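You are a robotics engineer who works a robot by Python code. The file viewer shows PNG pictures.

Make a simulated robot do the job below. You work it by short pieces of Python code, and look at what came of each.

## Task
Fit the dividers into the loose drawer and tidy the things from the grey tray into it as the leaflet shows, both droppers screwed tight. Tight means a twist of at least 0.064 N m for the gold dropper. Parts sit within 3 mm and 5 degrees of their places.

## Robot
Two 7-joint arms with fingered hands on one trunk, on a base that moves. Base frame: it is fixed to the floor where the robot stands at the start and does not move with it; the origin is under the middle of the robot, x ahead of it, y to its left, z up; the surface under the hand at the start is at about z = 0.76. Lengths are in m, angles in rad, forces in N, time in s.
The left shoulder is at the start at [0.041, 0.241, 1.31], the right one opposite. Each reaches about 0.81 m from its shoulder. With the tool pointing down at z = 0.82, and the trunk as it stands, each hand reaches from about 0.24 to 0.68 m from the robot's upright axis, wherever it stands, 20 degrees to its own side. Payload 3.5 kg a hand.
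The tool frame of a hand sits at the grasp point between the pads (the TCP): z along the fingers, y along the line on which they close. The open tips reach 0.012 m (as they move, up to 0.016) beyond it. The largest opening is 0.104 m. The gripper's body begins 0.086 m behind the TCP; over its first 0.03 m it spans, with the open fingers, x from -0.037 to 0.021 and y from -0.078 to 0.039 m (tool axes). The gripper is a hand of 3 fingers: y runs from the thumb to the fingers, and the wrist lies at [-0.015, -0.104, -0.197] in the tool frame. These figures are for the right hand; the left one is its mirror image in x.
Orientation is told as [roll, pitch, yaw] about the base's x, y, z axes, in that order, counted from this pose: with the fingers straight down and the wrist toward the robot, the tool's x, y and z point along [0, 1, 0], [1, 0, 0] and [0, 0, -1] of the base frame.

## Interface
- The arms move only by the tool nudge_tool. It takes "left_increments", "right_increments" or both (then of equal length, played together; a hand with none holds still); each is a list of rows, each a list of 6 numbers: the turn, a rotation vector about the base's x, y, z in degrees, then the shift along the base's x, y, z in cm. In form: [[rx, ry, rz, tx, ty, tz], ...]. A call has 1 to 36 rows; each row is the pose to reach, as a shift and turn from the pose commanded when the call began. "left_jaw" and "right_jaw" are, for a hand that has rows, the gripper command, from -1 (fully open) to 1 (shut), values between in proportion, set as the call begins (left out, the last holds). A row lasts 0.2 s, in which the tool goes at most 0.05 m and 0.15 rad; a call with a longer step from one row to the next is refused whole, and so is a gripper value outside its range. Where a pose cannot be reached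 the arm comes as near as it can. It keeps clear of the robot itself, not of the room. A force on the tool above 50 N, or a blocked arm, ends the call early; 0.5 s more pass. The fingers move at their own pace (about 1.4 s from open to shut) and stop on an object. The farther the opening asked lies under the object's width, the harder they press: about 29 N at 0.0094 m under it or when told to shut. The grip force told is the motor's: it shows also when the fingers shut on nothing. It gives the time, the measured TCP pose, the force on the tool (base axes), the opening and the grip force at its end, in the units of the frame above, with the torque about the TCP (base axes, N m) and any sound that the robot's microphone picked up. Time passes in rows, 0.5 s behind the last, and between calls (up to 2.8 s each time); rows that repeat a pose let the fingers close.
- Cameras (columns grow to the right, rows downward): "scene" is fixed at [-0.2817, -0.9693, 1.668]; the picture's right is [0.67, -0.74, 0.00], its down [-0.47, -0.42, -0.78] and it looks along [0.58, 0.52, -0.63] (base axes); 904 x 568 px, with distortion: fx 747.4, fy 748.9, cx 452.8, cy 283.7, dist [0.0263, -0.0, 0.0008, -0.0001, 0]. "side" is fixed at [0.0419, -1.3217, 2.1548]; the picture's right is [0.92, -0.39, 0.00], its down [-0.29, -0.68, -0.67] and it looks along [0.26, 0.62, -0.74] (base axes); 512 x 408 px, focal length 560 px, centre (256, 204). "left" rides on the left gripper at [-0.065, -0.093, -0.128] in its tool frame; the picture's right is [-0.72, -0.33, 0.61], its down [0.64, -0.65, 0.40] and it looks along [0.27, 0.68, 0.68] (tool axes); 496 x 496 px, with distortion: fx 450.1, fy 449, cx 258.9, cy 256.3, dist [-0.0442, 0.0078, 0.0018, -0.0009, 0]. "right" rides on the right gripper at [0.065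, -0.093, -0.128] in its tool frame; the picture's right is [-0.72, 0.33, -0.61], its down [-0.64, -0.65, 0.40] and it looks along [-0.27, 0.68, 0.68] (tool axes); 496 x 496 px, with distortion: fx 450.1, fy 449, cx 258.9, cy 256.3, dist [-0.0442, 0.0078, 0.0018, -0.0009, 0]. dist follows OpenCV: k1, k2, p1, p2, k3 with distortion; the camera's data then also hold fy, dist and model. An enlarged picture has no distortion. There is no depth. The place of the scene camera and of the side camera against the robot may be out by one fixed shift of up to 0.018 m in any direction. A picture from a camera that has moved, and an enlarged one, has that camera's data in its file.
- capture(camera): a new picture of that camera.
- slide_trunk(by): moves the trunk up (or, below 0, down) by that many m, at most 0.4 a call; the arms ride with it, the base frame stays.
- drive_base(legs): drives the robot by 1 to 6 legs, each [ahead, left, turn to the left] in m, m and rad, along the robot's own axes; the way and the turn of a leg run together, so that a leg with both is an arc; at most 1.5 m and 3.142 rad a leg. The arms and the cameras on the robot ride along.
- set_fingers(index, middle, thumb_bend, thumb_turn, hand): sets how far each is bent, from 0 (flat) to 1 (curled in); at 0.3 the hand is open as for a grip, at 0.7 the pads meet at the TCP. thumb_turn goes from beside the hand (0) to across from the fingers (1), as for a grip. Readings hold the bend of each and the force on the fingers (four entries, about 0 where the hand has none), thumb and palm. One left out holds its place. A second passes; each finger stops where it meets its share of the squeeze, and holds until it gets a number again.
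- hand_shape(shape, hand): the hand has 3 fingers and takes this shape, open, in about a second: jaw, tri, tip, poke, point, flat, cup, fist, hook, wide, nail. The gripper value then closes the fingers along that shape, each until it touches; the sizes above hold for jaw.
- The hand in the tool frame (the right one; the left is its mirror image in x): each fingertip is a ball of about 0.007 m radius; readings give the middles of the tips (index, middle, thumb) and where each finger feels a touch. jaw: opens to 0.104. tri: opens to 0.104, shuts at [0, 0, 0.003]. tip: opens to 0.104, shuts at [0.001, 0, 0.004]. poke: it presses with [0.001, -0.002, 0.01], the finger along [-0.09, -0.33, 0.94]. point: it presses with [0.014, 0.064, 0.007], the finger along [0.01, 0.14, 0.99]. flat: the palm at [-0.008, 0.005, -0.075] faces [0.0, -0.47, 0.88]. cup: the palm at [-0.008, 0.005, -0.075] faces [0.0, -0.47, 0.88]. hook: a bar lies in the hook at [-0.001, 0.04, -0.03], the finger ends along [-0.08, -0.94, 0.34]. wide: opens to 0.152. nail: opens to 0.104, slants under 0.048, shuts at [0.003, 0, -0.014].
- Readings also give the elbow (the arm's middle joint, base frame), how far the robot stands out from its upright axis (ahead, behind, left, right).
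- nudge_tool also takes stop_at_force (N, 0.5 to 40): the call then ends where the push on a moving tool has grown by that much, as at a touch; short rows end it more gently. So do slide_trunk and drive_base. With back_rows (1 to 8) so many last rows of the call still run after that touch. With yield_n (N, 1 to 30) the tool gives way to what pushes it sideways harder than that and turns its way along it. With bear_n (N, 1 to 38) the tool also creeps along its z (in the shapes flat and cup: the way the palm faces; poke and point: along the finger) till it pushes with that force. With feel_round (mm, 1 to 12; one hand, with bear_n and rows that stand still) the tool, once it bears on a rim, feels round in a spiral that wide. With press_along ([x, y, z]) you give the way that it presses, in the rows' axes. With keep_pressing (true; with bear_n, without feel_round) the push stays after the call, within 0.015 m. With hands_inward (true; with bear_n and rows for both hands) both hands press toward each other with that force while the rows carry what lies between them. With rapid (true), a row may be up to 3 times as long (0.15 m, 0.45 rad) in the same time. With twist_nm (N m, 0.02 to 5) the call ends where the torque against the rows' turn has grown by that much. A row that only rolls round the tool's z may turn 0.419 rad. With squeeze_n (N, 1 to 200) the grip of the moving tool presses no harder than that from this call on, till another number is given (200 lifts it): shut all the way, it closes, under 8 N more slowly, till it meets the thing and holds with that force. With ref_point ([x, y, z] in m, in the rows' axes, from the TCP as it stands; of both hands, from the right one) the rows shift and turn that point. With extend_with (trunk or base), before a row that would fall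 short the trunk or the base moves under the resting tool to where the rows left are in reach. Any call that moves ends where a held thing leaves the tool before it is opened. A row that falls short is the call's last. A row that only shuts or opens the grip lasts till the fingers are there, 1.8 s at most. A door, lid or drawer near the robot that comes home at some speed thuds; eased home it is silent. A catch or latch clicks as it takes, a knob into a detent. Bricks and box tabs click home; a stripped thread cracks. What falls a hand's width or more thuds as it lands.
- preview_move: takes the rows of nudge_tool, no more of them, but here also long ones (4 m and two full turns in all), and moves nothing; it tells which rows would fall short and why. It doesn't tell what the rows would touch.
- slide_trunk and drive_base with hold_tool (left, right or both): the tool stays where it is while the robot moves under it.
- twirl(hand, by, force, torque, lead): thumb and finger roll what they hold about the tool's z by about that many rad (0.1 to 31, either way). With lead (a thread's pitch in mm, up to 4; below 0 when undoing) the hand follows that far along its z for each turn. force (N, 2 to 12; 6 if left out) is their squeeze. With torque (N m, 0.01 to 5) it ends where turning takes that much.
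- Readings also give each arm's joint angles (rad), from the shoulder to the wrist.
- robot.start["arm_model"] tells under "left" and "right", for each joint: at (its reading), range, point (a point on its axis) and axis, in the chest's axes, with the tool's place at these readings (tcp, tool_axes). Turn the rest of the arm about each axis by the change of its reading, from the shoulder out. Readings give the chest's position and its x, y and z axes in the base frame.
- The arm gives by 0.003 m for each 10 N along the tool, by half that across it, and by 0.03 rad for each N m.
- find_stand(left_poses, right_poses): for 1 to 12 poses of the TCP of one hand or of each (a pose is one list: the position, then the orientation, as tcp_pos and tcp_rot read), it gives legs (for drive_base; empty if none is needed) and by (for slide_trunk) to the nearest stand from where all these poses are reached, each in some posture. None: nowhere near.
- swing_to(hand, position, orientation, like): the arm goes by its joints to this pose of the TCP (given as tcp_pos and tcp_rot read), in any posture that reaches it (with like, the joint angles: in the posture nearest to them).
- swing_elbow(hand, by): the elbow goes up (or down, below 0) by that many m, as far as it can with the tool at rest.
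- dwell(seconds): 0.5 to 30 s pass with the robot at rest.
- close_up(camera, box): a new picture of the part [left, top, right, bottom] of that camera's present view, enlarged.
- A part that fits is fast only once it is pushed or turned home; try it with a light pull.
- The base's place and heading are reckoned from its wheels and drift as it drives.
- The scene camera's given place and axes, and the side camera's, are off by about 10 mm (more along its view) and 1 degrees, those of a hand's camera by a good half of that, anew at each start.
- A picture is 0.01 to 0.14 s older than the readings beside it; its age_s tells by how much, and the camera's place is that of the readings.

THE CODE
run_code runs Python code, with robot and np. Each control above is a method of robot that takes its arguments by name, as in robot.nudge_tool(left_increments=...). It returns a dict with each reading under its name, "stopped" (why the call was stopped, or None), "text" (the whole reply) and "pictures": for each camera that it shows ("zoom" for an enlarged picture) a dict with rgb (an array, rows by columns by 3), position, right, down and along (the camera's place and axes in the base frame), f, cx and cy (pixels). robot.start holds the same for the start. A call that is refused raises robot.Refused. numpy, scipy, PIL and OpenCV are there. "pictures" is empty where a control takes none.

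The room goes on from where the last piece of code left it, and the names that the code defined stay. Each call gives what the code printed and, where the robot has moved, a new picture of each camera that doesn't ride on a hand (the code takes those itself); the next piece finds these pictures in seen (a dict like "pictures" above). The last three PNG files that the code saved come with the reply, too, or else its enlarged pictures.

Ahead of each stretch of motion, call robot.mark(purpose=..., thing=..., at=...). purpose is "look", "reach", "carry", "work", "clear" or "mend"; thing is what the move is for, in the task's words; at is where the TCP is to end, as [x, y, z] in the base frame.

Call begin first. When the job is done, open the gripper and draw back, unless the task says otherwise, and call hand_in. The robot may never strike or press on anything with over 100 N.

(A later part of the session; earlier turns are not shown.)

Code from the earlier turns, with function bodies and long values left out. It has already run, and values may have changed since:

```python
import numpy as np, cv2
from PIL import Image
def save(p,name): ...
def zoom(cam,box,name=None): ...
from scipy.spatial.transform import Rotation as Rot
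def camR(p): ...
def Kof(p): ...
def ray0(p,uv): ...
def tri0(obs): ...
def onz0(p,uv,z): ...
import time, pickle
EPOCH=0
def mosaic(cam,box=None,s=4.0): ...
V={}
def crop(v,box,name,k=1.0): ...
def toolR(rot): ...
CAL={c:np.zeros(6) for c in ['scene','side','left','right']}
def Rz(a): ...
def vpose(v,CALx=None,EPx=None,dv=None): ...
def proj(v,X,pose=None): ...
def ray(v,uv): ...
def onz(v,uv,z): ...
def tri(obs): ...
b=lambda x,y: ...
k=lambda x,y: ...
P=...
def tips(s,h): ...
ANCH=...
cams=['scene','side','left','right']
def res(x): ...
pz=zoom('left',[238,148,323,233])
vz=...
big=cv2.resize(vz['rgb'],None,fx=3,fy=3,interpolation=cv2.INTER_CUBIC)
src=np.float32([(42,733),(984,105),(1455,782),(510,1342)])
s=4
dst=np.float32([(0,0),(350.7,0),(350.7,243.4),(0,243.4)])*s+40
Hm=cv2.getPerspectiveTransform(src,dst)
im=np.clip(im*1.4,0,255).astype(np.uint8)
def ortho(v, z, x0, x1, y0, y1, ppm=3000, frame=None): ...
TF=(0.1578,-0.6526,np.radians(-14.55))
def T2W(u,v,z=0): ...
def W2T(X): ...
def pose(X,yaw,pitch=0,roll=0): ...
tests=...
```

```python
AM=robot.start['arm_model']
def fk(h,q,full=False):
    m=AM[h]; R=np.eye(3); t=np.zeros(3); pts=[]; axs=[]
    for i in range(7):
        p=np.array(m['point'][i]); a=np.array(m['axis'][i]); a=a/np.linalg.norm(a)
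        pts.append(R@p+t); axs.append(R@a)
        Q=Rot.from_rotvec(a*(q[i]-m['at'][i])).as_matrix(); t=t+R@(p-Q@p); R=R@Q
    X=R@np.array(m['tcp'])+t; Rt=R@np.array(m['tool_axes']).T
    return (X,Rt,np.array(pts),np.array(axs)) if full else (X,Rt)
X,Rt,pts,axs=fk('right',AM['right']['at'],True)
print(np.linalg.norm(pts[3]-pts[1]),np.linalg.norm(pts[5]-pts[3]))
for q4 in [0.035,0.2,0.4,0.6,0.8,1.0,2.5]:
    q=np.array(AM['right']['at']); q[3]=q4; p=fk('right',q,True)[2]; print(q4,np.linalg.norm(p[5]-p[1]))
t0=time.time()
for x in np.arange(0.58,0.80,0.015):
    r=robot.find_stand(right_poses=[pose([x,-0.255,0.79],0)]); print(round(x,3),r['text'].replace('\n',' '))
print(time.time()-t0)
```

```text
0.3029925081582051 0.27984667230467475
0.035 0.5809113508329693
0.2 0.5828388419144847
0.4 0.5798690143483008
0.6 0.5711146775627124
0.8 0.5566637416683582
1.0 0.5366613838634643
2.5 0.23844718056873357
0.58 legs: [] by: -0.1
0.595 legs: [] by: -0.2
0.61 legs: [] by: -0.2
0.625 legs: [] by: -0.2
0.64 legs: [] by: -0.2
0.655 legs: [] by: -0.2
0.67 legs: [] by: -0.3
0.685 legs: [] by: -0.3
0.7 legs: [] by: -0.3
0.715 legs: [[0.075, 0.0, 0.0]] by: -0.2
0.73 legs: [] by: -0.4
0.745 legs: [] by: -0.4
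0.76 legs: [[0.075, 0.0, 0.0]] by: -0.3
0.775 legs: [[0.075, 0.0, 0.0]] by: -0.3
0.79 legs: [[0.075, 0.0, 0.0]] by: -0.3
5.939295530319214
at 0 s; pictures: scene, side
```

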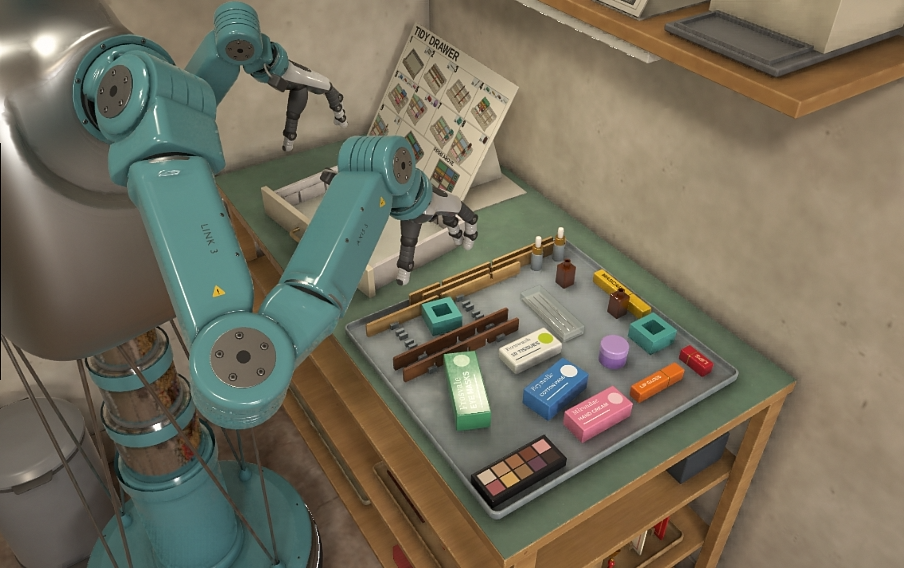

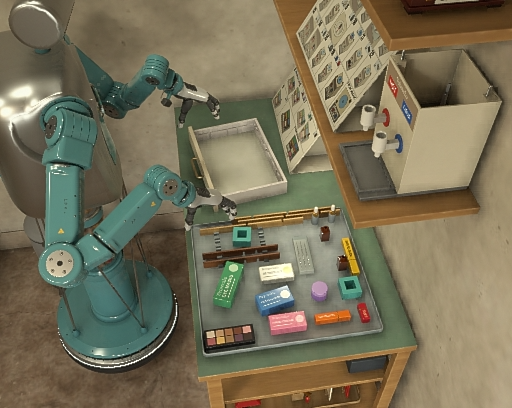

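```python
def view(cam,box=None):
    if box is None:
        p=robot.capture(camera=cam)['pictures'][cam]; im=np.asarray(p['rgb'])
        K=Kof(p); Kn=np.array([[p['f'],0,p['cx']],[0,p['f'],p['cy']],[0,0,1.]])
        im=cv2.undistort(im,K,np.array(p.get('dist',np.zeros(5)),float),None,Kn)
    else:
        p=robot.close_up(camera=cam,box=[int(a) for a in box])['pictures']['zoom']; im=np.asarray(p['rgb'])
    return dict(cam=cam,rgb=im,position=np.array(p['position'],float),R=camR(p),f=p['f'],cx=p['cx'],cy=p['cy'],epoch=EPOCH)
def draw(v,polys,col=(255,0,0),im=None,th=1,k=1):
    im=(cv2.resize(v['rgb'],None,fx=k,fy=k,interpolation=cv2.INTER_CUBIC) if k!=1 else v['rgb'].copy()) if im is None else im
    for Pw in polys:
        uv=(proj(v,np.array(Pw))+0.5)*k-0.5
        if np.abs(uv).max()<1e5: cv2.polylines(im,[np.round(uv*16).astype(np.int32)],False,col,th,cv2.LINE_AA,4)
    return im
circ=lambda c,r,n=48:[np.array(c)+[r*np.cos(a),r*np.sin(a),0] for a in np.linspace(0,2*np.pi,n)]
va=view('scene'); vb=view('side',[0,0,260,400])
pl=[circ([0.0045,-0.003,z],0.24) for z in (0.05,0.15)]+[[T2W(0,0,z),T2W(0,1.14,z)] for z in (0.0,0.15,0.76)]+[[T2W(0,0,0),T2W(0,0,0.76)]]+[circ([0,0,z],0.15) for z in (0.9,1.0)]
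Image.fromarray(draw(va,pl,k=1.5)).save('a.png'); Image.fromarray(draw(vb,pl,k=2)).save('b.png')
```

```text
at 0 s; pictures: a.png, b.png
```

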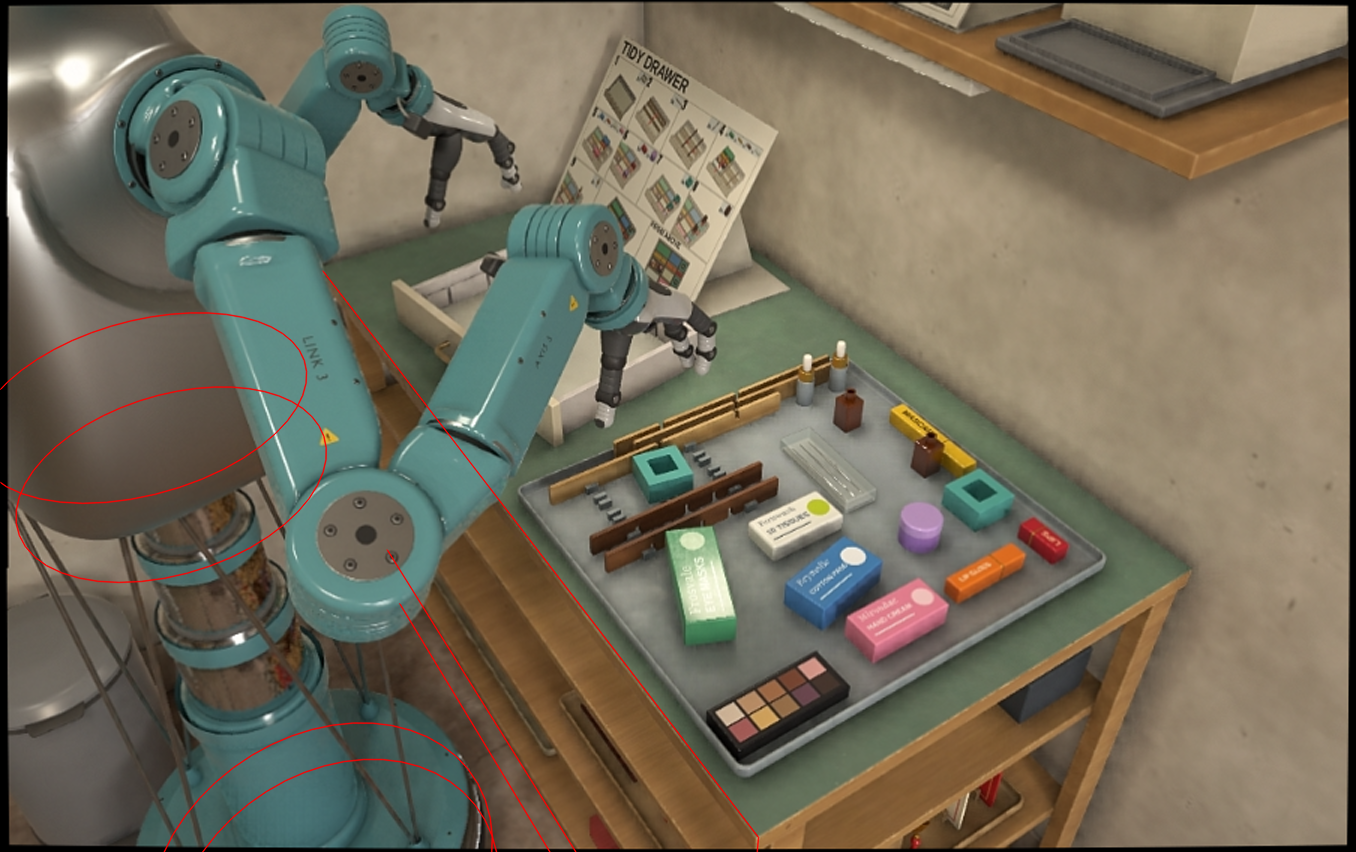

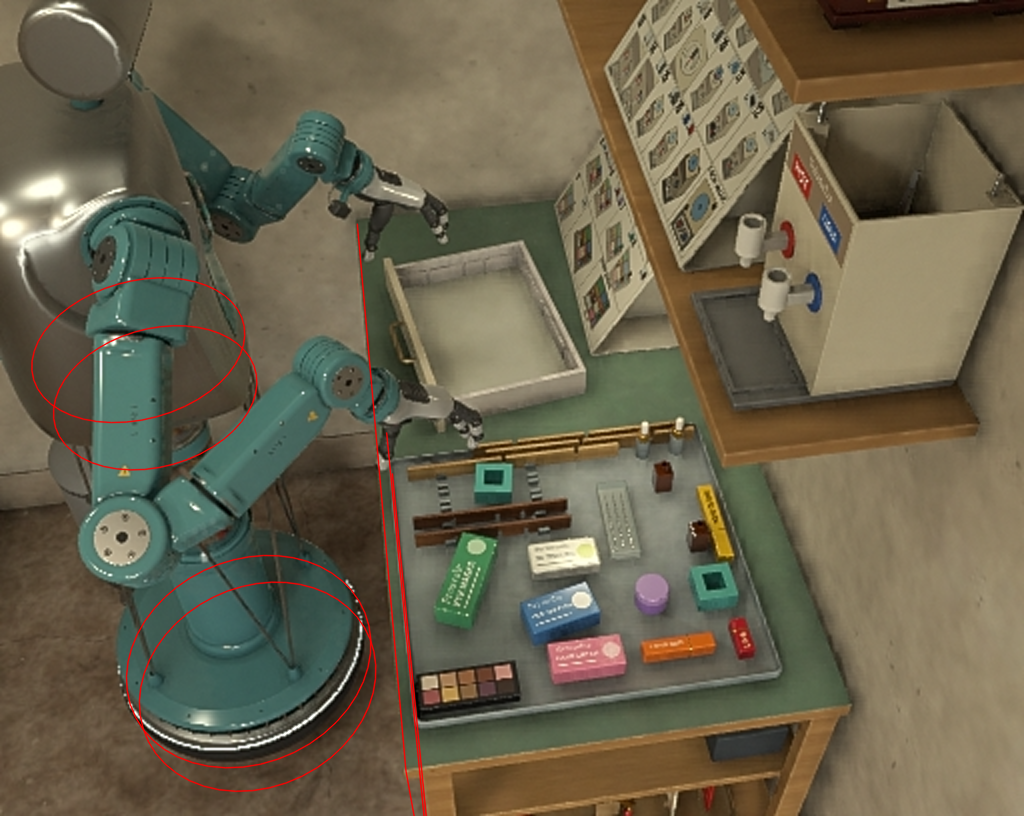

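```python
LIB=r'''
from scipy.ndimage import map_coordinates, gaussian_filter1d
ALLE=[(a,s,t) for a in 'xyz' for s in(-1,1) for t in(-1,1)]
TOPE=[e for e in ALLE if e[0]=='z' or e[2]==1]
def prims(name,P):
    # list of ('box',lo,hi,r,edges) / ('cyl',cx,cy,rad,z0,z1,flags) in the part's own frame (origin: middle of its underside)
    t=INST[name]; g=lambda k:P[t+'.'+k]
    if t=='drawer':
        a,b,tw,Hw,tl,Hl,zf,gw=[g(k) for k in('a','b','tw','Hw','tl','Hl','zf','gw')]; r=0.0006
        o=[('box',(a,-b,0),(a+tw,b,Hw),r,[('y',-1,1),('y',1,1)])]
        for s in(-1,1):
            lo,hi=sorted([s*b,s*(b+tw)])
            o.append(('box',(-a,lo,0),(a+tw,hi,Hw),r,[('x',-1,1),('x',1,1),('z',1,s),('y',1,1)]))
        o.append(('box',(-a-g('tf'),-g('bf'),0),(-a,g('bf'),g('Hf')),0.001,TOPE))
        xs=[-a+tl,g('gx1'),g('gx2'),g('gx3'),a-tl]; ys=[-b,g('gy2'),g('gy1'),b]
        for s in(-1,1):
            lo,hi=sorted([s*b,s*(b-tl)])
            for i in range(4):
                e=[('x',-s,1)]+([('z',-1,-s)] if i>0 else [])+([('z',1,-s)] if i<3 else [])
                o.append(('box',(xs[i]+(gw/2 if i>0 else 0),lo,zf),(xs[i+1]-(gw/2 if i<3 else 0),hi,Hl),0.0003,e))
            lo,hi=sorted([s*a,s*(a-tl)])
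            for i in range(3):
                e=[('y',-s,1)]+([('z',-s,-1)] if i>0 else [])+([('z',-s,1)] if i<2 else [])
                o.append(('box',(lo,ys[i]+(gw/2 if i>0 else 0),zf),(hi,ys[i+1]-(gw/2 if i<2 else 0),Hl),0.0003,e))
        return o
    if t=='jar': return [('cyl',0,0,g('R'),0.002,g('H')-0.0006,'st')]
    if t=='stand': return [('cyl',0,0,g('R'),0.001,g('H'),'s')]
    if t=='dropper': return [('cyl',0,0,g('R'),0,g('H'),'st'),('cyl',0,0,g('Rb'),g('H')+0.002,g('Hb')-0.003,'s')]
    L,W,H=g('L')/2,g('W')/2,g('H')
    o=[('box',(-L,-W,0),(L,W,H),g('r'),ALLE)]
    if t=='teal': h=g('h')/2; o.append(('hole',(-h,-h,H-0.02),(h,h,H),0,[e for e in ALLE if e[0]!='z' and e[2]==1]))
    if t=='bottle': o.append(('cyl',0,0,g('Rn'),H+0.001,g('Hn'),'st'))
    return o
def ipose(name,P=None):
    P=P or PAR; g=lambda k:P[name+':'+k]
    return Rot.from_euler('xyz',[g('roll'),g('pitch'),g('yaw')]).as_matrix(),np.array([g('x'),g('y'),g('z')])
def setinst(name,t,x,y,z,yaw,pitch=0,roll=0):
    INST[name]=t
    for k,val in zip(('x','y','z','yaw','pitch','roll'),(x,y,z,yaw,pitch,roll)): PAR[name+':'+k]=float(val)
def vposeP(vn,P):
    v=V[vn]; c=np.array([P['%s.%d'%(v['cam'],i)] for i in range(6)])
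    R=v['R']@Rot.from_rotvec(c[:3]).as_matrix(); t=v['position']+v['R']@c[3:]
    if v['cam'] in('left','right'):
        e=[P['ep%d.%d'%(v['epoch'],i)] for i in range(3)]; Q=Rz(e[2]); R=Q@R; t=Q@t+[e[0],e[1],0]
        if 'dv%s.0'%v.get('grp',vn) in P:
            d=np.array([P['dv%s.%d'%(v.get('grp',vn),i)] for i in range(6)]); Q=Rot.from_rotvec(d[:3]).as_matrix()
            c0=t+R@np.array([0,0.032,0.168]); R=Q@R; t=c0+Q@(t-c0)+d[3:]
    return R,t,v['f']*(1+P[v['cam']+'.f'])
def projP(vn,X,P=None,ps=None):
    R,t,f=ps or vposeP(vn,P or PAR); v=V[vn]; Y=(np.asarray(X,float)-t)@R
    return np.stack([v['cx']+f*Y[...,0]/Y[...,2],v['cy']+f*Y[...,1]/Y[...,2]],-1)
def rayP(vn,uv):
    R,t,f=vposeP(vn,PAR); v=V[vn]; d=R@np.array([(uv[0]-v['cx'])/f,(uv[1]-v['cy'])/f,1]); return t,d/np.linalg.norm(d)
def onz(vn,uv,z):
    o,d=rayP(vn,uv); return o+d*(z-o[2])/d[2]
def tri(obs):
    A=np.zeros((3,3));b=np.zeros(3);L=[]
    for v,uv in obs:
        o,d=rayP(v,uv); M=np.eye(3)-np.outer(d,d); A+=M;b+=M@o;L.append((M,o))
    X=np.linalg.solve(A,b); return X,[round(float(np.linalg.norm(M@(X-o)))*1000,1) for M,o in L]
def edge_geo(pr,e,cl,kind=None):
    # ends of an edge in the part's frame as seen from cl, and its kind (2 outline, 1 crease, 0 hidden)
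    if pr[0]=='cyl':
        _,cx,cy,rad,z0,z1,fl=pr
        if e[0]=='s':
            d=np.array([cl[0]-cx,cl[1]-cy]); a=np.arctan2(d[1],d[0])+e[1]*np.arccos(min(1,rad/np.linalg.norm(d)))
            p=[cx+rad*np.cos(a),cy+rad*np.sin(a)]; return np.array(p+[z0]),np.array(p+[z1]),2
        a=e[1]*np.pi/8; n=np.array([np.cos(a),np.sin(a),0]); tg=np.array([-n[1],n[0],0]); c=np.array([cx,cy,z1])+rad*n
        return c-tg*rad*0.1,c+tg*rad*0.1,(2 if n@(cl-c)<0 else 1)
    lo,hi,r=np.array(pr[1]),np.array(pr[2]),pr[3]; ax='xyz'.index(e[0]); o=[i for i in range(3) if i!=ax]
    A=lo+r;B=hi-r; A=A.copy();B=B.copy(); n1=np.zeros(3);n2=np.zeros(3); n1[o[0]]=e[1]; n2[o[1]]=e[2]
    for i,s in zip(o,e[1:]): A[i]=B[i]=(hi[i]-r if s>0 else lo[i]+r)
    d=cl-(A+B)/2; d[ax]=0; d/=np.linalg.norm(d); f1,f2=d@n1,d@n2
    if pr[0]=='hole': return A,B,2
    if kind is None: kind=0 if max(f1,f2)<0.03 else (1 if min(f1,f2)>0.03 else 2)
    if kind==2:
        n=np.cross(np.eye(3)[ax],d); n*=np.sign(n@(n1+n2))
    else: n=(n1+n2)/np.sqrt(2)
    return A+r*n,B+r*n,kind
def occluded(X,C,names):
    occ=np.zeros(len(X),bool)
    for nm in names:
        R,t=ipose(nm); Xl=(X-t)@R; Cl=(C-t)@R; D=Cl-Xl; D/=np.linalg.norm(D,axis=1)[:,None]; D[np.abs(D)<1e-9]=1e-9
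        for pr in prims(nm,PAR):
            if pr[0]=='hole': continue
            if pr[0]=='cyl': q=pr[3]*0.68; lo=np.array([pr[1]-q,pr[2]-q,pr[4]]); hi=np.array([pr[1]+q,pr[2]+q,pr[5]-0.0005])
            else: m=0.0003+0.35*pr[3]; lo=np.array(pr[1])+m; hi=np.array(pr[2])-m
            t1=(lo-Xl)/D; t2=(hi-Xl)/D; tn=np.minimum(t1,t2).max(1); tf=np.maximum(t1,t2).min(1)
            occ|=(tn<tf)&(tf>0.0008)
    return occ
def measure(vn,name,rng,others=None,step=0.008,minG=5,skip=None):
    v=V[vn]; ps=vposeP(vn,PAR); R,t=ipose(name); cl=(ps[1]-t)@R; S=[]; pr=prims(name,PAR)
    for i,p in enumerate(pr):
        es=p[4] if p[0]!='cyl' else ([('s',1),('s',-1)] if 's' in p[6] else [])+([('t',j) for j in range(16)] if 't' in p[6] else [])
        for e in es:
            if skip and skip(i,e): continue
            A,B,kd=edge_geo(p,e,cl)
            if kd==0 or (kd==1 and p[0]=='box' and p[3]>0.0025): continue
            Ln=np.linalg.norm(B-A); n=max(1,int(round(Ln/(step if e[0] not in 'zs' else step*0.6)))); n=min(n,16)
            w=(1.0 if kd==2 else 0.6)*(0.5 if(e[0] in 'xy' and e[2]==-1) else 1)
            m=min(0.003/Ln,0.25)
            for s in (m+(1-2*m)*(np.arange(n)+0.5)/n): S.append((i,e,kd,s,w,(A+s*(B-A))@R.T+t,(B-A)@R.T/Ln,min(Ln/n,0.008)))
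    if not S: return None
    X=np.array([s[5] for s in S]); T=np.array([s[6] for s in S]); dep=(X-ps[1])@ps[0][:,2]
    uv=projP(vn,X,ps=ps); tg=projP(vn,X+T*0.001,ps=ps)-uv; tl=np.linalg.norm(tg,axis=1); tg/=tl[:,None]+1e-9; nr=np.c_[-tg[:,1],tg[:,0]]
    ppm=ps[2]/np.maximum(dep,1e-3); H,W=v['rgb'].shape[:2]
    ok=(dep>0.05)&(uv[:,0]>12)&(uv[:,0]<W-12)&(uv[:,1]>12)&(uv[:,1]<H-12)&(tl>0.25*ppm*0.001)
    ok&=~occluded(X,ps[1],[n for n in set((others if others is not None else v.get('insts',[]))+[name]) if INST[n]!='clear' or n==name])
    if 'mask' in v:
        ii=np.clip(uv.astype(int),0,[W-1,H-1]); ok&=~v['mask'][ii[:,1],ii[:,0]]
    out=[]; im=v['rgb']
    for j in np.where(ok)[0]:
        rp=max(rng*ppm[j],1.5); N=int(np.ceil(rp))+5; a=np.arange(-N,N+0.1,0.5); hl=max(1.5,0.35*S[j][7]*1000*tl[j]); bb=np.linspace(-hl,hl,9)
        G=(uv[j]+a[:,None,None]*nr[j]+bb[None,:,None]*tg[j]).astype(np.float32)
        pf=cv2.remap(im,G[...,0],G[...,1],cv2.INTER_LINEAR,borderMode=cv2.BORDER_REPLICATE).astype(float)
        if (pf.sum(-1)==0).any(): continue
        pf=np.sqrt(pf+10)*20
        g=np.linalg.norm(gaussian_filter1d(pf.mean(1),2.2,axis=0,order=1),axis=1)*2
        pk=[q for q in range(1,len(a)-1) if g[q]>=g[q-1] and g[q]>g[q+1] and abs(a[q])<=rp and g[q]>minG*0.4]
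        if not pk: continue
        q=max(pk,key=lambda q:g[q]*np.exp(-0.5*(a[q]/(0.8*rp))**2)); d=a[q]+0.5*0.5*(g[q-1]-g[q+1])/(g[q-1]-2*g[q]+g[q+1])
        sig=np.hypot(0.6,0.00025*ppm[j])/S[j][4]/min(1,g[q]/minG)
        out.append((S[j][0],S[j][1],S[j][2],S[j][3],uv[j]+d*nr[j],nr[j],sig,ppm[j]))
    if not out: return None
    keys=sorted(set(o[:3] for o in out),key=str)
    return dict(v=vn,name=name,keys=keys,ki=np.array([keys.index(o[:3]) for o in out]),s=np.array([o[3] for o in out]),uv=np.array([o[4] for o in out]),n=np.array([o[5] for o in out]),sig=np.array([o[6] for o in out]),ppm=np.array([o[7] for o in out]))
def blockres(m,P):
    ps=vposeP(m['v'],P)
    if m.get('pt'):
        X=np.array([[P[n+':'+k] for k in 'xyz'] for n in m['pt']]) if m.get('X') is None else m['X']
        return ((projP(m['v'],X,ps=ps)-m['uv'])/m['sig']).ravel()
    R,t=ipose(m['name'],P); cl=(ps[1]-t)@R; pr=prims(m['name'],P)
    E=np.array([edge_geo(pr[i],e,cl,kd)[:2] for i,e,kd in m['keys']])[m['ki']]
    X=(E[:,0]+m['s'][:,None]*(E[:,1]-E[:,0]))@R.T+t
    return ((projP(m['v'],X,ps=ps)-m['uv'])*m['n']).sum(1)/m['sig']
def affects(k,m):
    v=V[m['v']]; h=k.split(':')[0] if ':' in k else k.rsplit('.',1)[0]
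    if k in TIE and any(affects(q,m) for q in TIE[k]): return True
    if ':' in k: return h==m.get('name') or h in(m.get('pt') or [])
    if h==v['cam'] or (h==INST.get(m.get('name'))): return True
    return v['cam'] in('left','right') and h in('ep%d'%v['epoch'],'dv'+v.get('grp',m['v']))
TIE={}
def setp(P,k,val):
    d=val-P[k]; P[k]=val
    for q in TIE.get(k,[]): P[q]+=d
def solve(M,free,prior={},it=4,c=1.5):
    M=[m for m in M if m]; dep=[[j for j,k in enumerate(free) if affects(k,m)] for m in M]
    for _ in range(it):
        A=np.zeros((len(free),)*2); b=np.zeros(len(free))
        for m,dj in zip(M,dep):
            if not dj: continue
            r=blockres(m,PAR); J=np.zeros((len(r),len(dj)))
            for q,j in enumerate(dj):
                k=free[j]; o=PAR[k]; setp(PAR,k,o+1e-5); J[:,q]=(blockres(m,PAR)-r)/1e-5; setp(PAR,k,o)
            w=1/(1+(r/c)**2); A[np.ix_(dj,dj)]+=J.T@(J*w[:,None]); b[dj]-=J.T@(w*r)
        for j,k in enumerate(free):
            mu,s=prior.get(k,(PAR[k],0.02)); A[j,j]+=1/s**2; b[j]+=(mu-PAR[k])/s**2
        d=np.linalg.solve(A,b)
        for j,k in enumerate(free): setp(PAR,k,PAR[k]+d[j])
    return dict(zip(free,np.sqrt(np.diag(np.linalg.inv(A)))))
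def stats(M):
    return ' '.join('%s/%s:%d,%.2f'%(m['v'],m.get('name','pts'),len(m['uv']),np.median(np.abs(blockres(m,PAR)*m['sig']/m['ppm']))*1000) for m in M if m and not m.get('pt'))
def fit(pairs,free,prior={},rngs=(0.003,0.0015,0.001),extra=[],**kw):
    for rg in rngs:
        M=[measure(v,n,rg,**kw) for v,n in pairs]; sd=solve(M+extra,free,prior)
    return M,sd
def overlay(vn,names,M=[],box=None,k=1.0,name='a.png',pad=60):
    v=V[vn]; ps=vposeP(vn,PAR); segs=[]
    for nm in names:
        R,t=ipose(nm); cl=(ps[1]-t)@R
        for p in prims(nm,PAR):
            es=p[4] if p[0]!='cyl' else [('s',1),('s',-1)]+[('t',j) for j in range(16)]
            for e in es:
                A,B,kd=edge_geo(p,e,cl)
                if not kd: continue
                n=max(2,int(np.linalg.norm(B-A)/0.003)); X=(A+np.linspace(0,1,n)[:,None]*(B-A))@R.T+t
                ok=~occluded(X,ps[1],list(set([q for q in v.get('insts',[]) if INST[q]!='clear']+[nm])))&((X-ps[1])@ps[0][:,2]>0.03); uv=projP(vn,X,ps=ps)
                segs+=[(uv[i],uv[i+1]) for i in range(n-1) if ok[i] and ok[i+1]]
    H,W=v['rgb'].shape[:2]
    if box is None:
        a=np.array(segs).reshape(-1,2); box=[max(0,a[:,0].min()-pad),max(0,a[:,1].min()-pad),min(W,a[:,0].max()+pad),min(H,a[:,1].max()+pad)]
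    box=[int(q) for q in box]; im=v['rgb'][box[1]:box[3],box[0]:box[2]]
    if k>10: k=k/max(im.shape[:2])
    im=cv2.resize(im,None,fx=k,fy=k,interpolation=cv2.INTER_CUBIC if k>=1 else cv2.INTER_AREA); f=lambda u:tuple(int(round(q)) for q in((u-box[:2]+0.5)*k-0.5)*16)
    for i,(a,b) in enumerate(segs):
        if i%2==0: cv2.line(im,f(a),f(b),(255,0,0),1,cv2.LINE_AA,4)
    for m in M:
        if m and m['v']==vn and not m.get('pt'):
            for u in m['uv']: cv2.circle(im,f(u),24,(0,255,255),-1,cv2.LINE_AA,4)
    if name: Image.fromarray(im).save(name)
    return im
'''
open('lib.py','w').write(LIB); exec(LIB)
PAR={};INST={}
for c in cams:
    for i in range(6): PAR['%s.%d'%(c,i)]=CAL[c][i]
    PAR[c+'.f']=0.
for i in range(3): PAR['ep0.%d'%i]=0.
def dims(t,**k):
    for a,b_ in k.items(): PAR[t+'.'+a]=b_/1000
dims('drawer',a=117.7,b=167.3,tw=8,Hw=54.5,tl=4,Hl=36,zf=8,gw=7,tf=14,bf=187,Hf=65,gx1=-57,gx2=10.5,gx3=49.3,gy1=15.8,gy2=-98.3)
yaw=np.radians(-6.05); c=(np.array([0.6913,0.2055,0])+[0.6543,-0.1432,0])/2-Rz(yaw)@[0.1257,0,0]
setinst('D','drawer',c[0],c[1],0.762,yaw)
dims('long',L=331,W=5.2,H=28,r=0.3); dims('short',L=231.5,W=5.2,H=28,r=0.3)
def two(name,t,A,B,z=0.766): A,B=np.array(A),np.array(B); setinst(name,t,*((A+B)/2),z,np.arctan2(*(B-A)[::-1]))
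two('L1','long',(0.321,-0.2075),(0.6413,-0.2884)); two('L2','long',(0.4472,-0.2203),(0.7659,-0.3064)); two('L3','long',(0.4311,-0.2026),(0.7502,-0.2857))
two('S1','short',(0.2978,-0.2989),(0.521,-0.3568)); two('S2','short',(0.2899,-0.3299),(0.513,-0.3876))
def oz(px,py,z):   # a point of the top view (made at z=0.794) to its true height
    X=T2W(0.62-py/2500,0.55-px/2500,0.794); C=vposeP('sd0',PAR)[1]; return C+(X-C)*(z-C[2])/(0.794-C[2])
def boxfrom(name,t,A,B,h):  # midpoints of the left and right ends of the top face (reading direction)
    two(name,t,oz(*A,0.766+h/1000)[:2],oz(*B,0.766+h/1000)[:2])
dims('green',L=134.5,W=54.3,H=36,r=1); boxfrom('green0','green',(862,1336),(556,1202),36)
dims('blue',L=99,W=54,H=34,r=1); boxfrom('blue0','blue',(928,1084),(877,843),34)
dims('pink',L=99,W=46.5,H=29.5,r=1); boxfrom('pink0','pink',(1097,1032),(1096,785),29.5)
dims('tissue',L=99,W=52,H=24,r=4); boxfrom('tissue0','tissue',(683,1034),(683,789),24)
dims('palette',L=134,W=54,H=17.5,r=1); boxfrom('palette0','palette',(1151,1481),(1150,1152),17.5)
dims('clear',L=134,W=46.5,H=16,r=1); boxfrom('clear0','clear',(379,677),(711,688),16)
dims('mascara',L=134.5,W=22.5,H=21,r=2); boxfrom('mascara0','mascara',(451,331),(784,335),21)
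dims('gloss',L=99,W=22.5,H=21,r=2); boxfrom('gloss0','gloss',(1106,718),(1106,471),21)
dims('lips',L=53.5,W=22.5,H=21,r=2); boxfrom('lips0','lips',(1172,370),(1041,370),21)
dims('teal',L=55.5,W=55.5,H=31.5,r=0.3,h=29.3); setinst('tealA0','teal',0.4352,-0.278,0.766,np.radians(-24)); setinst('tealB0','teal',0.6487,-0.5772,0.766,np.radians(-14.8))
dims('jar',R=23.5,H=36); X=oz(872,632,0.802); setinst('jar0','jar',X[0],X[1],0.766,0)
dims('bottle',L=26.5,W=26.5,H=43,r=2,Rn=6.5,Hn=54); setinst('botA0','bottle',0.6755,-0.374,0.766,TF[2]); setinst('botB0','bottle',0.6702,-0.4944,0.766,TF[2])
dims('stand',R=10.5,H=36); dims('dropper',R=9.5,H=16,Rb=5.5,Hb=37)
for n,X in(('A',(0.6774,-0.3037)),('B',(0.7306,-0.3173))): setinst('st'+n,'stand',*X,0.766,0); setinst('drop%s0'%n,'dropper',*X,0.802,0)
NOW=list(INST)
for v in V.values(): v['insts']=list(NOW)
overlay('sd0',NOW,k=1,name='a.png')
```

```text
at 0 s; pictures: a.png
```

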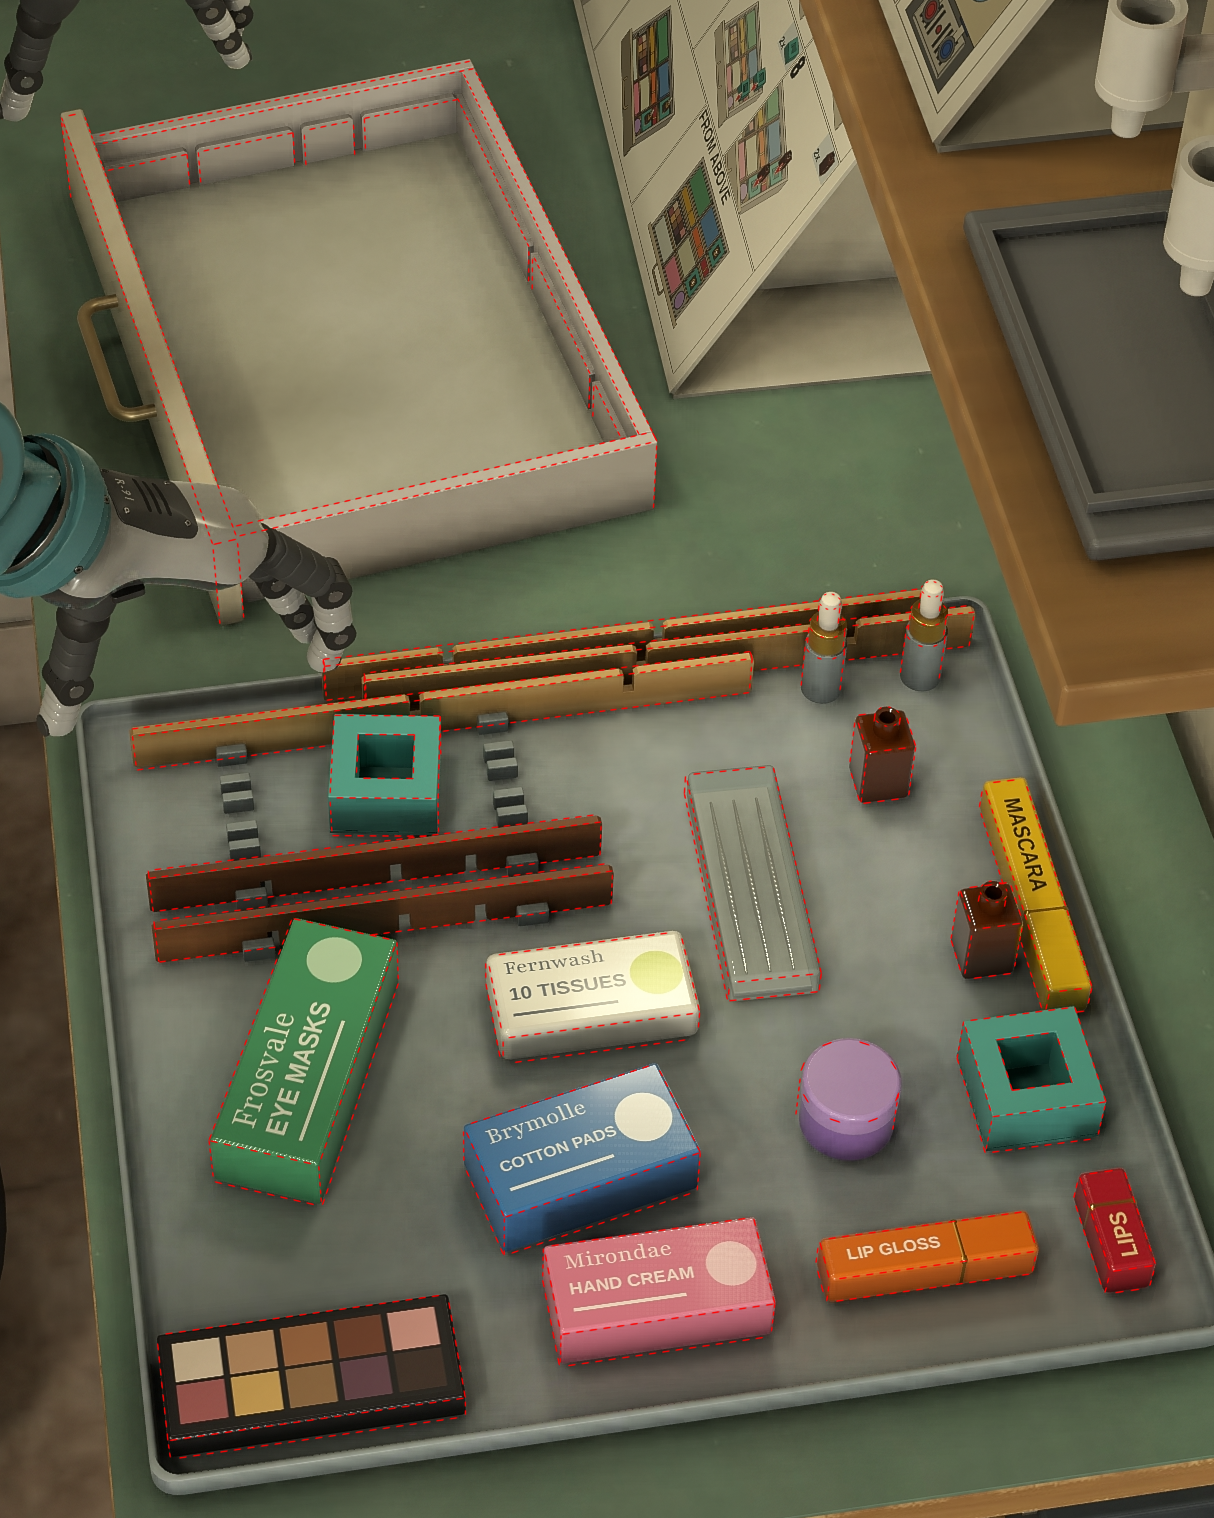

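```python
def polymask(v,polys):
    m=np.zeros(v['rgb'].shape[:2],np.uint8)
    for p in polys: cv2.fillPoly(m,[np.array(p,np.int32)],1)
    v['mask']=m>0
polymask(V['sc0'],[[(0,0),(860,0),(900,190),(980,280),(1110,330),(1210,440),(1180,610),(1060,590),(990,450),(910,480),(860,790),(770,790),(760,470),(500,960),(250,1300),(0,1300),(0,900),(180,760),(440,270),(390,260),(400,180),(480,170),(480,0)]])
polymask(V['sd0'],[[(0,560),(150,640),(380,720),(475,820),(460,905),(400,900),(340,815),(220,840),(190,975),(135,975),(0,800)]])
polymask(V['r0'],[np.array([(660,1930),(700,1790),(860,1620),(1000,1560),(1150,1390),(1250,1190),(1330,1110),(1290,1050),(1200,1110),(1120,1060),(1035,980),(1080,880),(1280,750),(1560,600),(1932,600),(1932,1930)])*1.058])
polymask(V['l0'],[np.array([(0,540),(320,540),(930,880),(930,990),(800,1100),(600,1190),(780,1450),(880,1570),(1150,1700),(1330,1930),(0,1930)])*1.058])
TRAY=[n for n in NOW if n not in('D','dropA0','dropB0')]
PAR['trayz']=0.766; TIE['trayz']=[n+':z' for n in TRAY]; TIE['stand.H']=['dropA0:z','dropB0:z']
def camprior():
    pr={}
    for c in cams:
        a,t=(0.012,0.01) if c in('scene','side') else (0.006,0.004)
        for i in range(6): pr['%s.%d'%(c,i)]=(0,a if i<3 else (t if i<5 else 2*t))
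        pr[c+'.f']=(0,0.003)
    return pr
anch=[dict(v=v,pt=['-'],X=np.array([X]),uv=np.array([uv]),sig=s) for v,X,uv,s in ANCH]
ptn=['lfbase','faBL','faBR','faD1','faD2']
for n in ptn:
    X=tri(list(P[n].items()))[0]
    for a,q in zip('xyz',X): PAR[n+':'+a]=q
ptb=[dict(v=v,pt=[n],uv=np.array([uv]),sig=2.0) for n in ptn for v,uv in P[n].items()]
ptfree=[n+':'+a for n in ptn for a in 'xyz']
def objfree(ns): return [n+':'+a for n in ns for a in (('x','y') if INST[n] in('jar','stand','dropper') else ('x','y','yaw'))]
DIMF=[t+'.'+a for t in('long','short','green','blue','pink','tissue','palette','clear','mascara','gloss','lips','teal','bottle') for a in 'LWH']+['teal.h','bottle.Rn','bottle.Hn','jar.R','jar.H','stand.R','stand.H','dropper.R','dropper.H','dropper.Rb']
DRF=['drawer.'+a for a in 'a b tw Hw tl Hl gw tf bf Hf gx1 gx2 gx3 gy1 gy2'.split()]
pairs=[(v,n) for v in V for n in NOW]
t0=time.time()
M,sd=fit(pairs,objfree(NOW)+DIMF+DRF,rngs=(0.0025,)); print(time.time()-t0)
CF=list(camprior())
M,sd=fit(pairs,objfree(NOW)+DIMF+DRF+CF+['trayz']+ptfree,camprior(),rngs=(0.002,0.001),extra=anch+ptb); print(time.time()-t0)
def report(ns):
    for n in ns:
        R,t=ipose(n); print(n,t,'yaw %.2f'%np.degrees(PAR[n+':yaw']),'table',W2T(t)[:2])
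def calrep():
    for c in cams: print(c,np.degrees([PAR['%s.%d'%(c,i)] for i in range(3)]),np.array([PAR['%s.%d'%(c,i)] for i in range(3,6)])*1000,round(PAR[c+'.f'],4))
report(NOW); calrep(); print({k:round(PAR[k]*1000,1) for k in DIMF+DRF}); print(stats(M))
overlay('l0',['D'],M,k=1500,name='a.png'); overlay('r0',NOW,M,box=[0,300,1300,1300],k=1.2,name='b.png')
```

```text
3.5805890560150146
14.882814884185791
D [0.5491 0.0451 0.762 ] yaw -6.12 table [0.2034 0.7736]
L1 [ 0.4821 -0.2483  0.7656] yaw -14.47 table [0.2123 0.4728]
L2 [ 0.6074 -0.2648  0.7656] yaw -14.98 table [0.3377 0.4883]
L3 [ 0.5916 -0.2456  0.7656] yaw -14.46 table [0.3176 0.5029]
S1 [ 0.4097 -0.3289  0.7656] yaw -14.43 table [0.1624 0.3766]
S2 [ 0.4016 -0.3599  0.7656] yaw -14.46 table [0.1624 0.3445]
green0 [ 0.3331 -0.4281  0.7656] yaw 51.51 table [0.1133 0.2614]
blue0 [ 0.432  -0.5322  0.7656] yaw -2.17 table [0.2351 0.1854]
pink0 [ 0.4355 -0.6105  0.7656] yaw -14.39 table [0.2582 0.1106]
tissue0 [ 0.4779 -0.4457  0.7656] yaw -14.41 table [0.2579 0.2807]
palette0 [ 0.273  -0.5839  0.7656] yaw -14.10 table [0.0942 0.0954]
clear0 [ 0.5828 -0.4124  0.7656] yaw -106.89 table [0.351  0.3393]
mascara0 [ 0.7109 -0.4781  0.7656] yaw -105.38 table [0.4915 0.3079]
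gloss0 [ 0.5598 -0.6421  0.7656] yaw -14.47 table [0.3865 0.1112]
lips0 [ 0.6469 -0.6653  0.7656] yaw 75.85 table [0.4766 0.1106]
tealA0 [ 0.4359 -0.2784  0.7656] yaw -25.33 table [0.1752 0.4321]
tealB0 [ 0.6507 -0.5782  0.7656] yaw -14.58 table [0.4583 0.1959]
jar0 [ 0.5633 -0.5557  0.7656] yaw 0.00 table [0.3682 0.1957]
botA0 [ 0.6769 -0.375   0.7656] yaw -16.79 table [0.4327 0.3991]
botB0 [ 0.6721 -0.4958  0.7656] yaw -17.28 table [0.4584 0.281 ]
stA [ 0.6798 -0.3044  0.7656] yaw 0.00 table [0.4178 0.4682]
dropA0 [ 0.6798 -0.3045  0.8071] yaw 0.00 table [0.4178 0.4681]
stB [ 0.7331 -0.3182  0.7656] yaw 0.00 table [0.4728 0.4682]
dropB0 [ 0.7331 -0.3182  0.8071] yaw 0.00 table [0.4728 0.4682]
scene [-0.2608 -0.0078 -0.2501] [-9.97   -0.1976 -5.7635] 0.0012
side [-0.0451 -0.0467  0.2762] [-1.8626 -3.4338  6.3517] -0.0006
left [-0.4258 -0.0973  0.0287] [ 5.8493 -2.1757  4.6033] -0.0017
right [0.3243 0.3583 0.3804] [ -2.0525  -1.4041 -14.6165] 0.0007
{'long.L': np.float64(334.3), 'long.W': np.float64(5.2), 'long.H': np.float64(27.7), 'short.L': np.float64(234.1), 'short.W': np.float64(5.2), 'short.H': np.float64(27.6), 'green.L': np.float64(134.1), 'green.W': np.float64(53.4), 'green.H': np.float64(35.5), 'blue.L': np.float64(99.3), 'blue.W': np.float64(53.7), 'blue.H': np.float64(33.2), 'pink.L': np.float64(99.7), 'pink.W': np.float64(46.2), 'pink.H': np.float64(28.4), 'tissue.L': np.float64(99.3), 'tissue.W': np.float64(51.7), 'tissue.H': np.float64(23.2), 'palette.L': np.float64(135.1), 'palette.W': np.float64(53.8), 'palette.H': np.float64(16.8), 'clear.L': np.float64(134.2), 'clear.W': np.float64(45.3), 'clear.H': np.float64(17.9), 'mascara.L': np.float64(133.9), 'mascara.W': np.float64(22.4), 'mascara.H': np.float64(22.0), 'gloss.L': np.float64(99.6), 'gloss.W': np.float64(23.7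), 'gloss.H': np.float64(20.1), 'lips.L': np.float64(53.3), 'lips.W': np.float64(22.1), 'lips.H': np.float64(22.0), 'teal.L': np.float64(55.8), 'teal.W': np.float64(55.9), 'teal.H': np.float64(31.2), 'bottle.L': np.float64(26.9), 'bottle.W': np.float64(25.1), 'bottle.H': np.float64(43.3), 'teal.h': np.float64(29.5), 'bottle.Rn': np.float64(6.0), 'bottle.Hn': np.float64(55.3), 'jar.R': np.float64(23.3), 'jar.H': np.float64(37.2), 'stand.R': np.float64(11.0), 'stand.H': np.float64(41.1), 'dropper.R': np.float64(9.8), 'dropper.H': np.float64(10.4), 'dropper.Rb': np.float64(5.6), 'drawer.a': np.float64(117.7), 'drawer.b': np.float64(168.1), 'drawer.tw': np.float64(8.8), 'drawer.Hw': np.float64(53.2), 'drawer.tl': np.float64(4.3), 'drawer.Hl': np.float64(36.5), 'drawer.gw': np.float64(5.7), 'drawer.tf': np.float64(14.1), 'drawer.bf': np.float64(188.8), 'drawer.Hf': np.float64(63.6), 'drawer.gx1': np.float64(-57.2), 'drawer.gx2': np.float64(9.9), 'drawer.gx3': np.float64(48.9), 'drawer.gy1': np.float64(15.7), 'drawer.gy2': np.float64(-99.4)}
sc0/D:127,0.08 sc0/L1:65,0.06 sc0/L2:44,0.05 sc0/L3:46,0.03 sc0/S1:68,0.07 sc0/S2:63,0.05 sc0/green0:86,0.16 sc0/blue0:72,0.18 sc0/pink0:70,0.14 sc0/tissue0:38,0.08 sc0/palette0:70,0.11 sc0/clear0:72,0.16 sc0/mascara0:51,0.11 sc0/gloss0:48,0.12 sc0/lips0:32,0.09 sc0/tealA0:72,0.08 sc0/tealB0:76,0.12 sc0/jar0:30,0.21 sc0/botA0:60,0.20 sc0/botB0:57,0.25 sc0/stA:16,0.08 sc0/dropA0:25,0.18 sc0/stB:16,0.06 sc0/dropB0:25,0.13 sd0/D:301,0.13 sd0/L1:56,0.09 sd0/L2:48,0.11 sd0/L3:39,0.08 sd0/S1:60,0.07 sd0/S2:58,0.10 sd0/green0:87,0.23 sd0/blue0:71,0.23 sd0/pink0:70,0.14 sd0/tissue0:38,0.07 sd0/palette0:66,0.18 sd0/clear0:72,0.38 sd0/mascara0:56,0.16 sd0/gloss0:48,0.04 sd0/lips0:32,0.15 sd0/tealA0:68,0.15 sd0/tealB0:76,0.09 sd0/jar0:29,0.23 sd0/botA0:58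,0.18 sd0/botB0:56,0.40 sd0/stA:13,0.05 sd0/dropA0:24,0.21 sd0/stB:14,0.08 sd0/dropB0:24,0.21 l0/D:203,0.09 l0/L2:11,0.03 l0/L3:13,0.10 r0/D:45,0.14 r0/L1:37,0.07 r0/L2:52,0.06 r0/L3:37,0.04 r0/S1:45,0.12 r0/S2:31,0.07 r0/green0:56,0.16 r0/blue0:43,0.16 r0/tissue0:38,0.09 r0/clear0:64,0.13 r0/mascara0:36,0.10 r0/tealA0:72,0.10 r0/tealB0:23,0.26 r0/jar0:28,0.24 r0/botA0:52,0.27 r0/botB0:8,0.53 r0/stA:16,0.04 r0/dropA0:25,0.16 r0/stB:8,0.02 r0/dropB0:25,0.14
at 0 s; pictures: a.png, b.png
```

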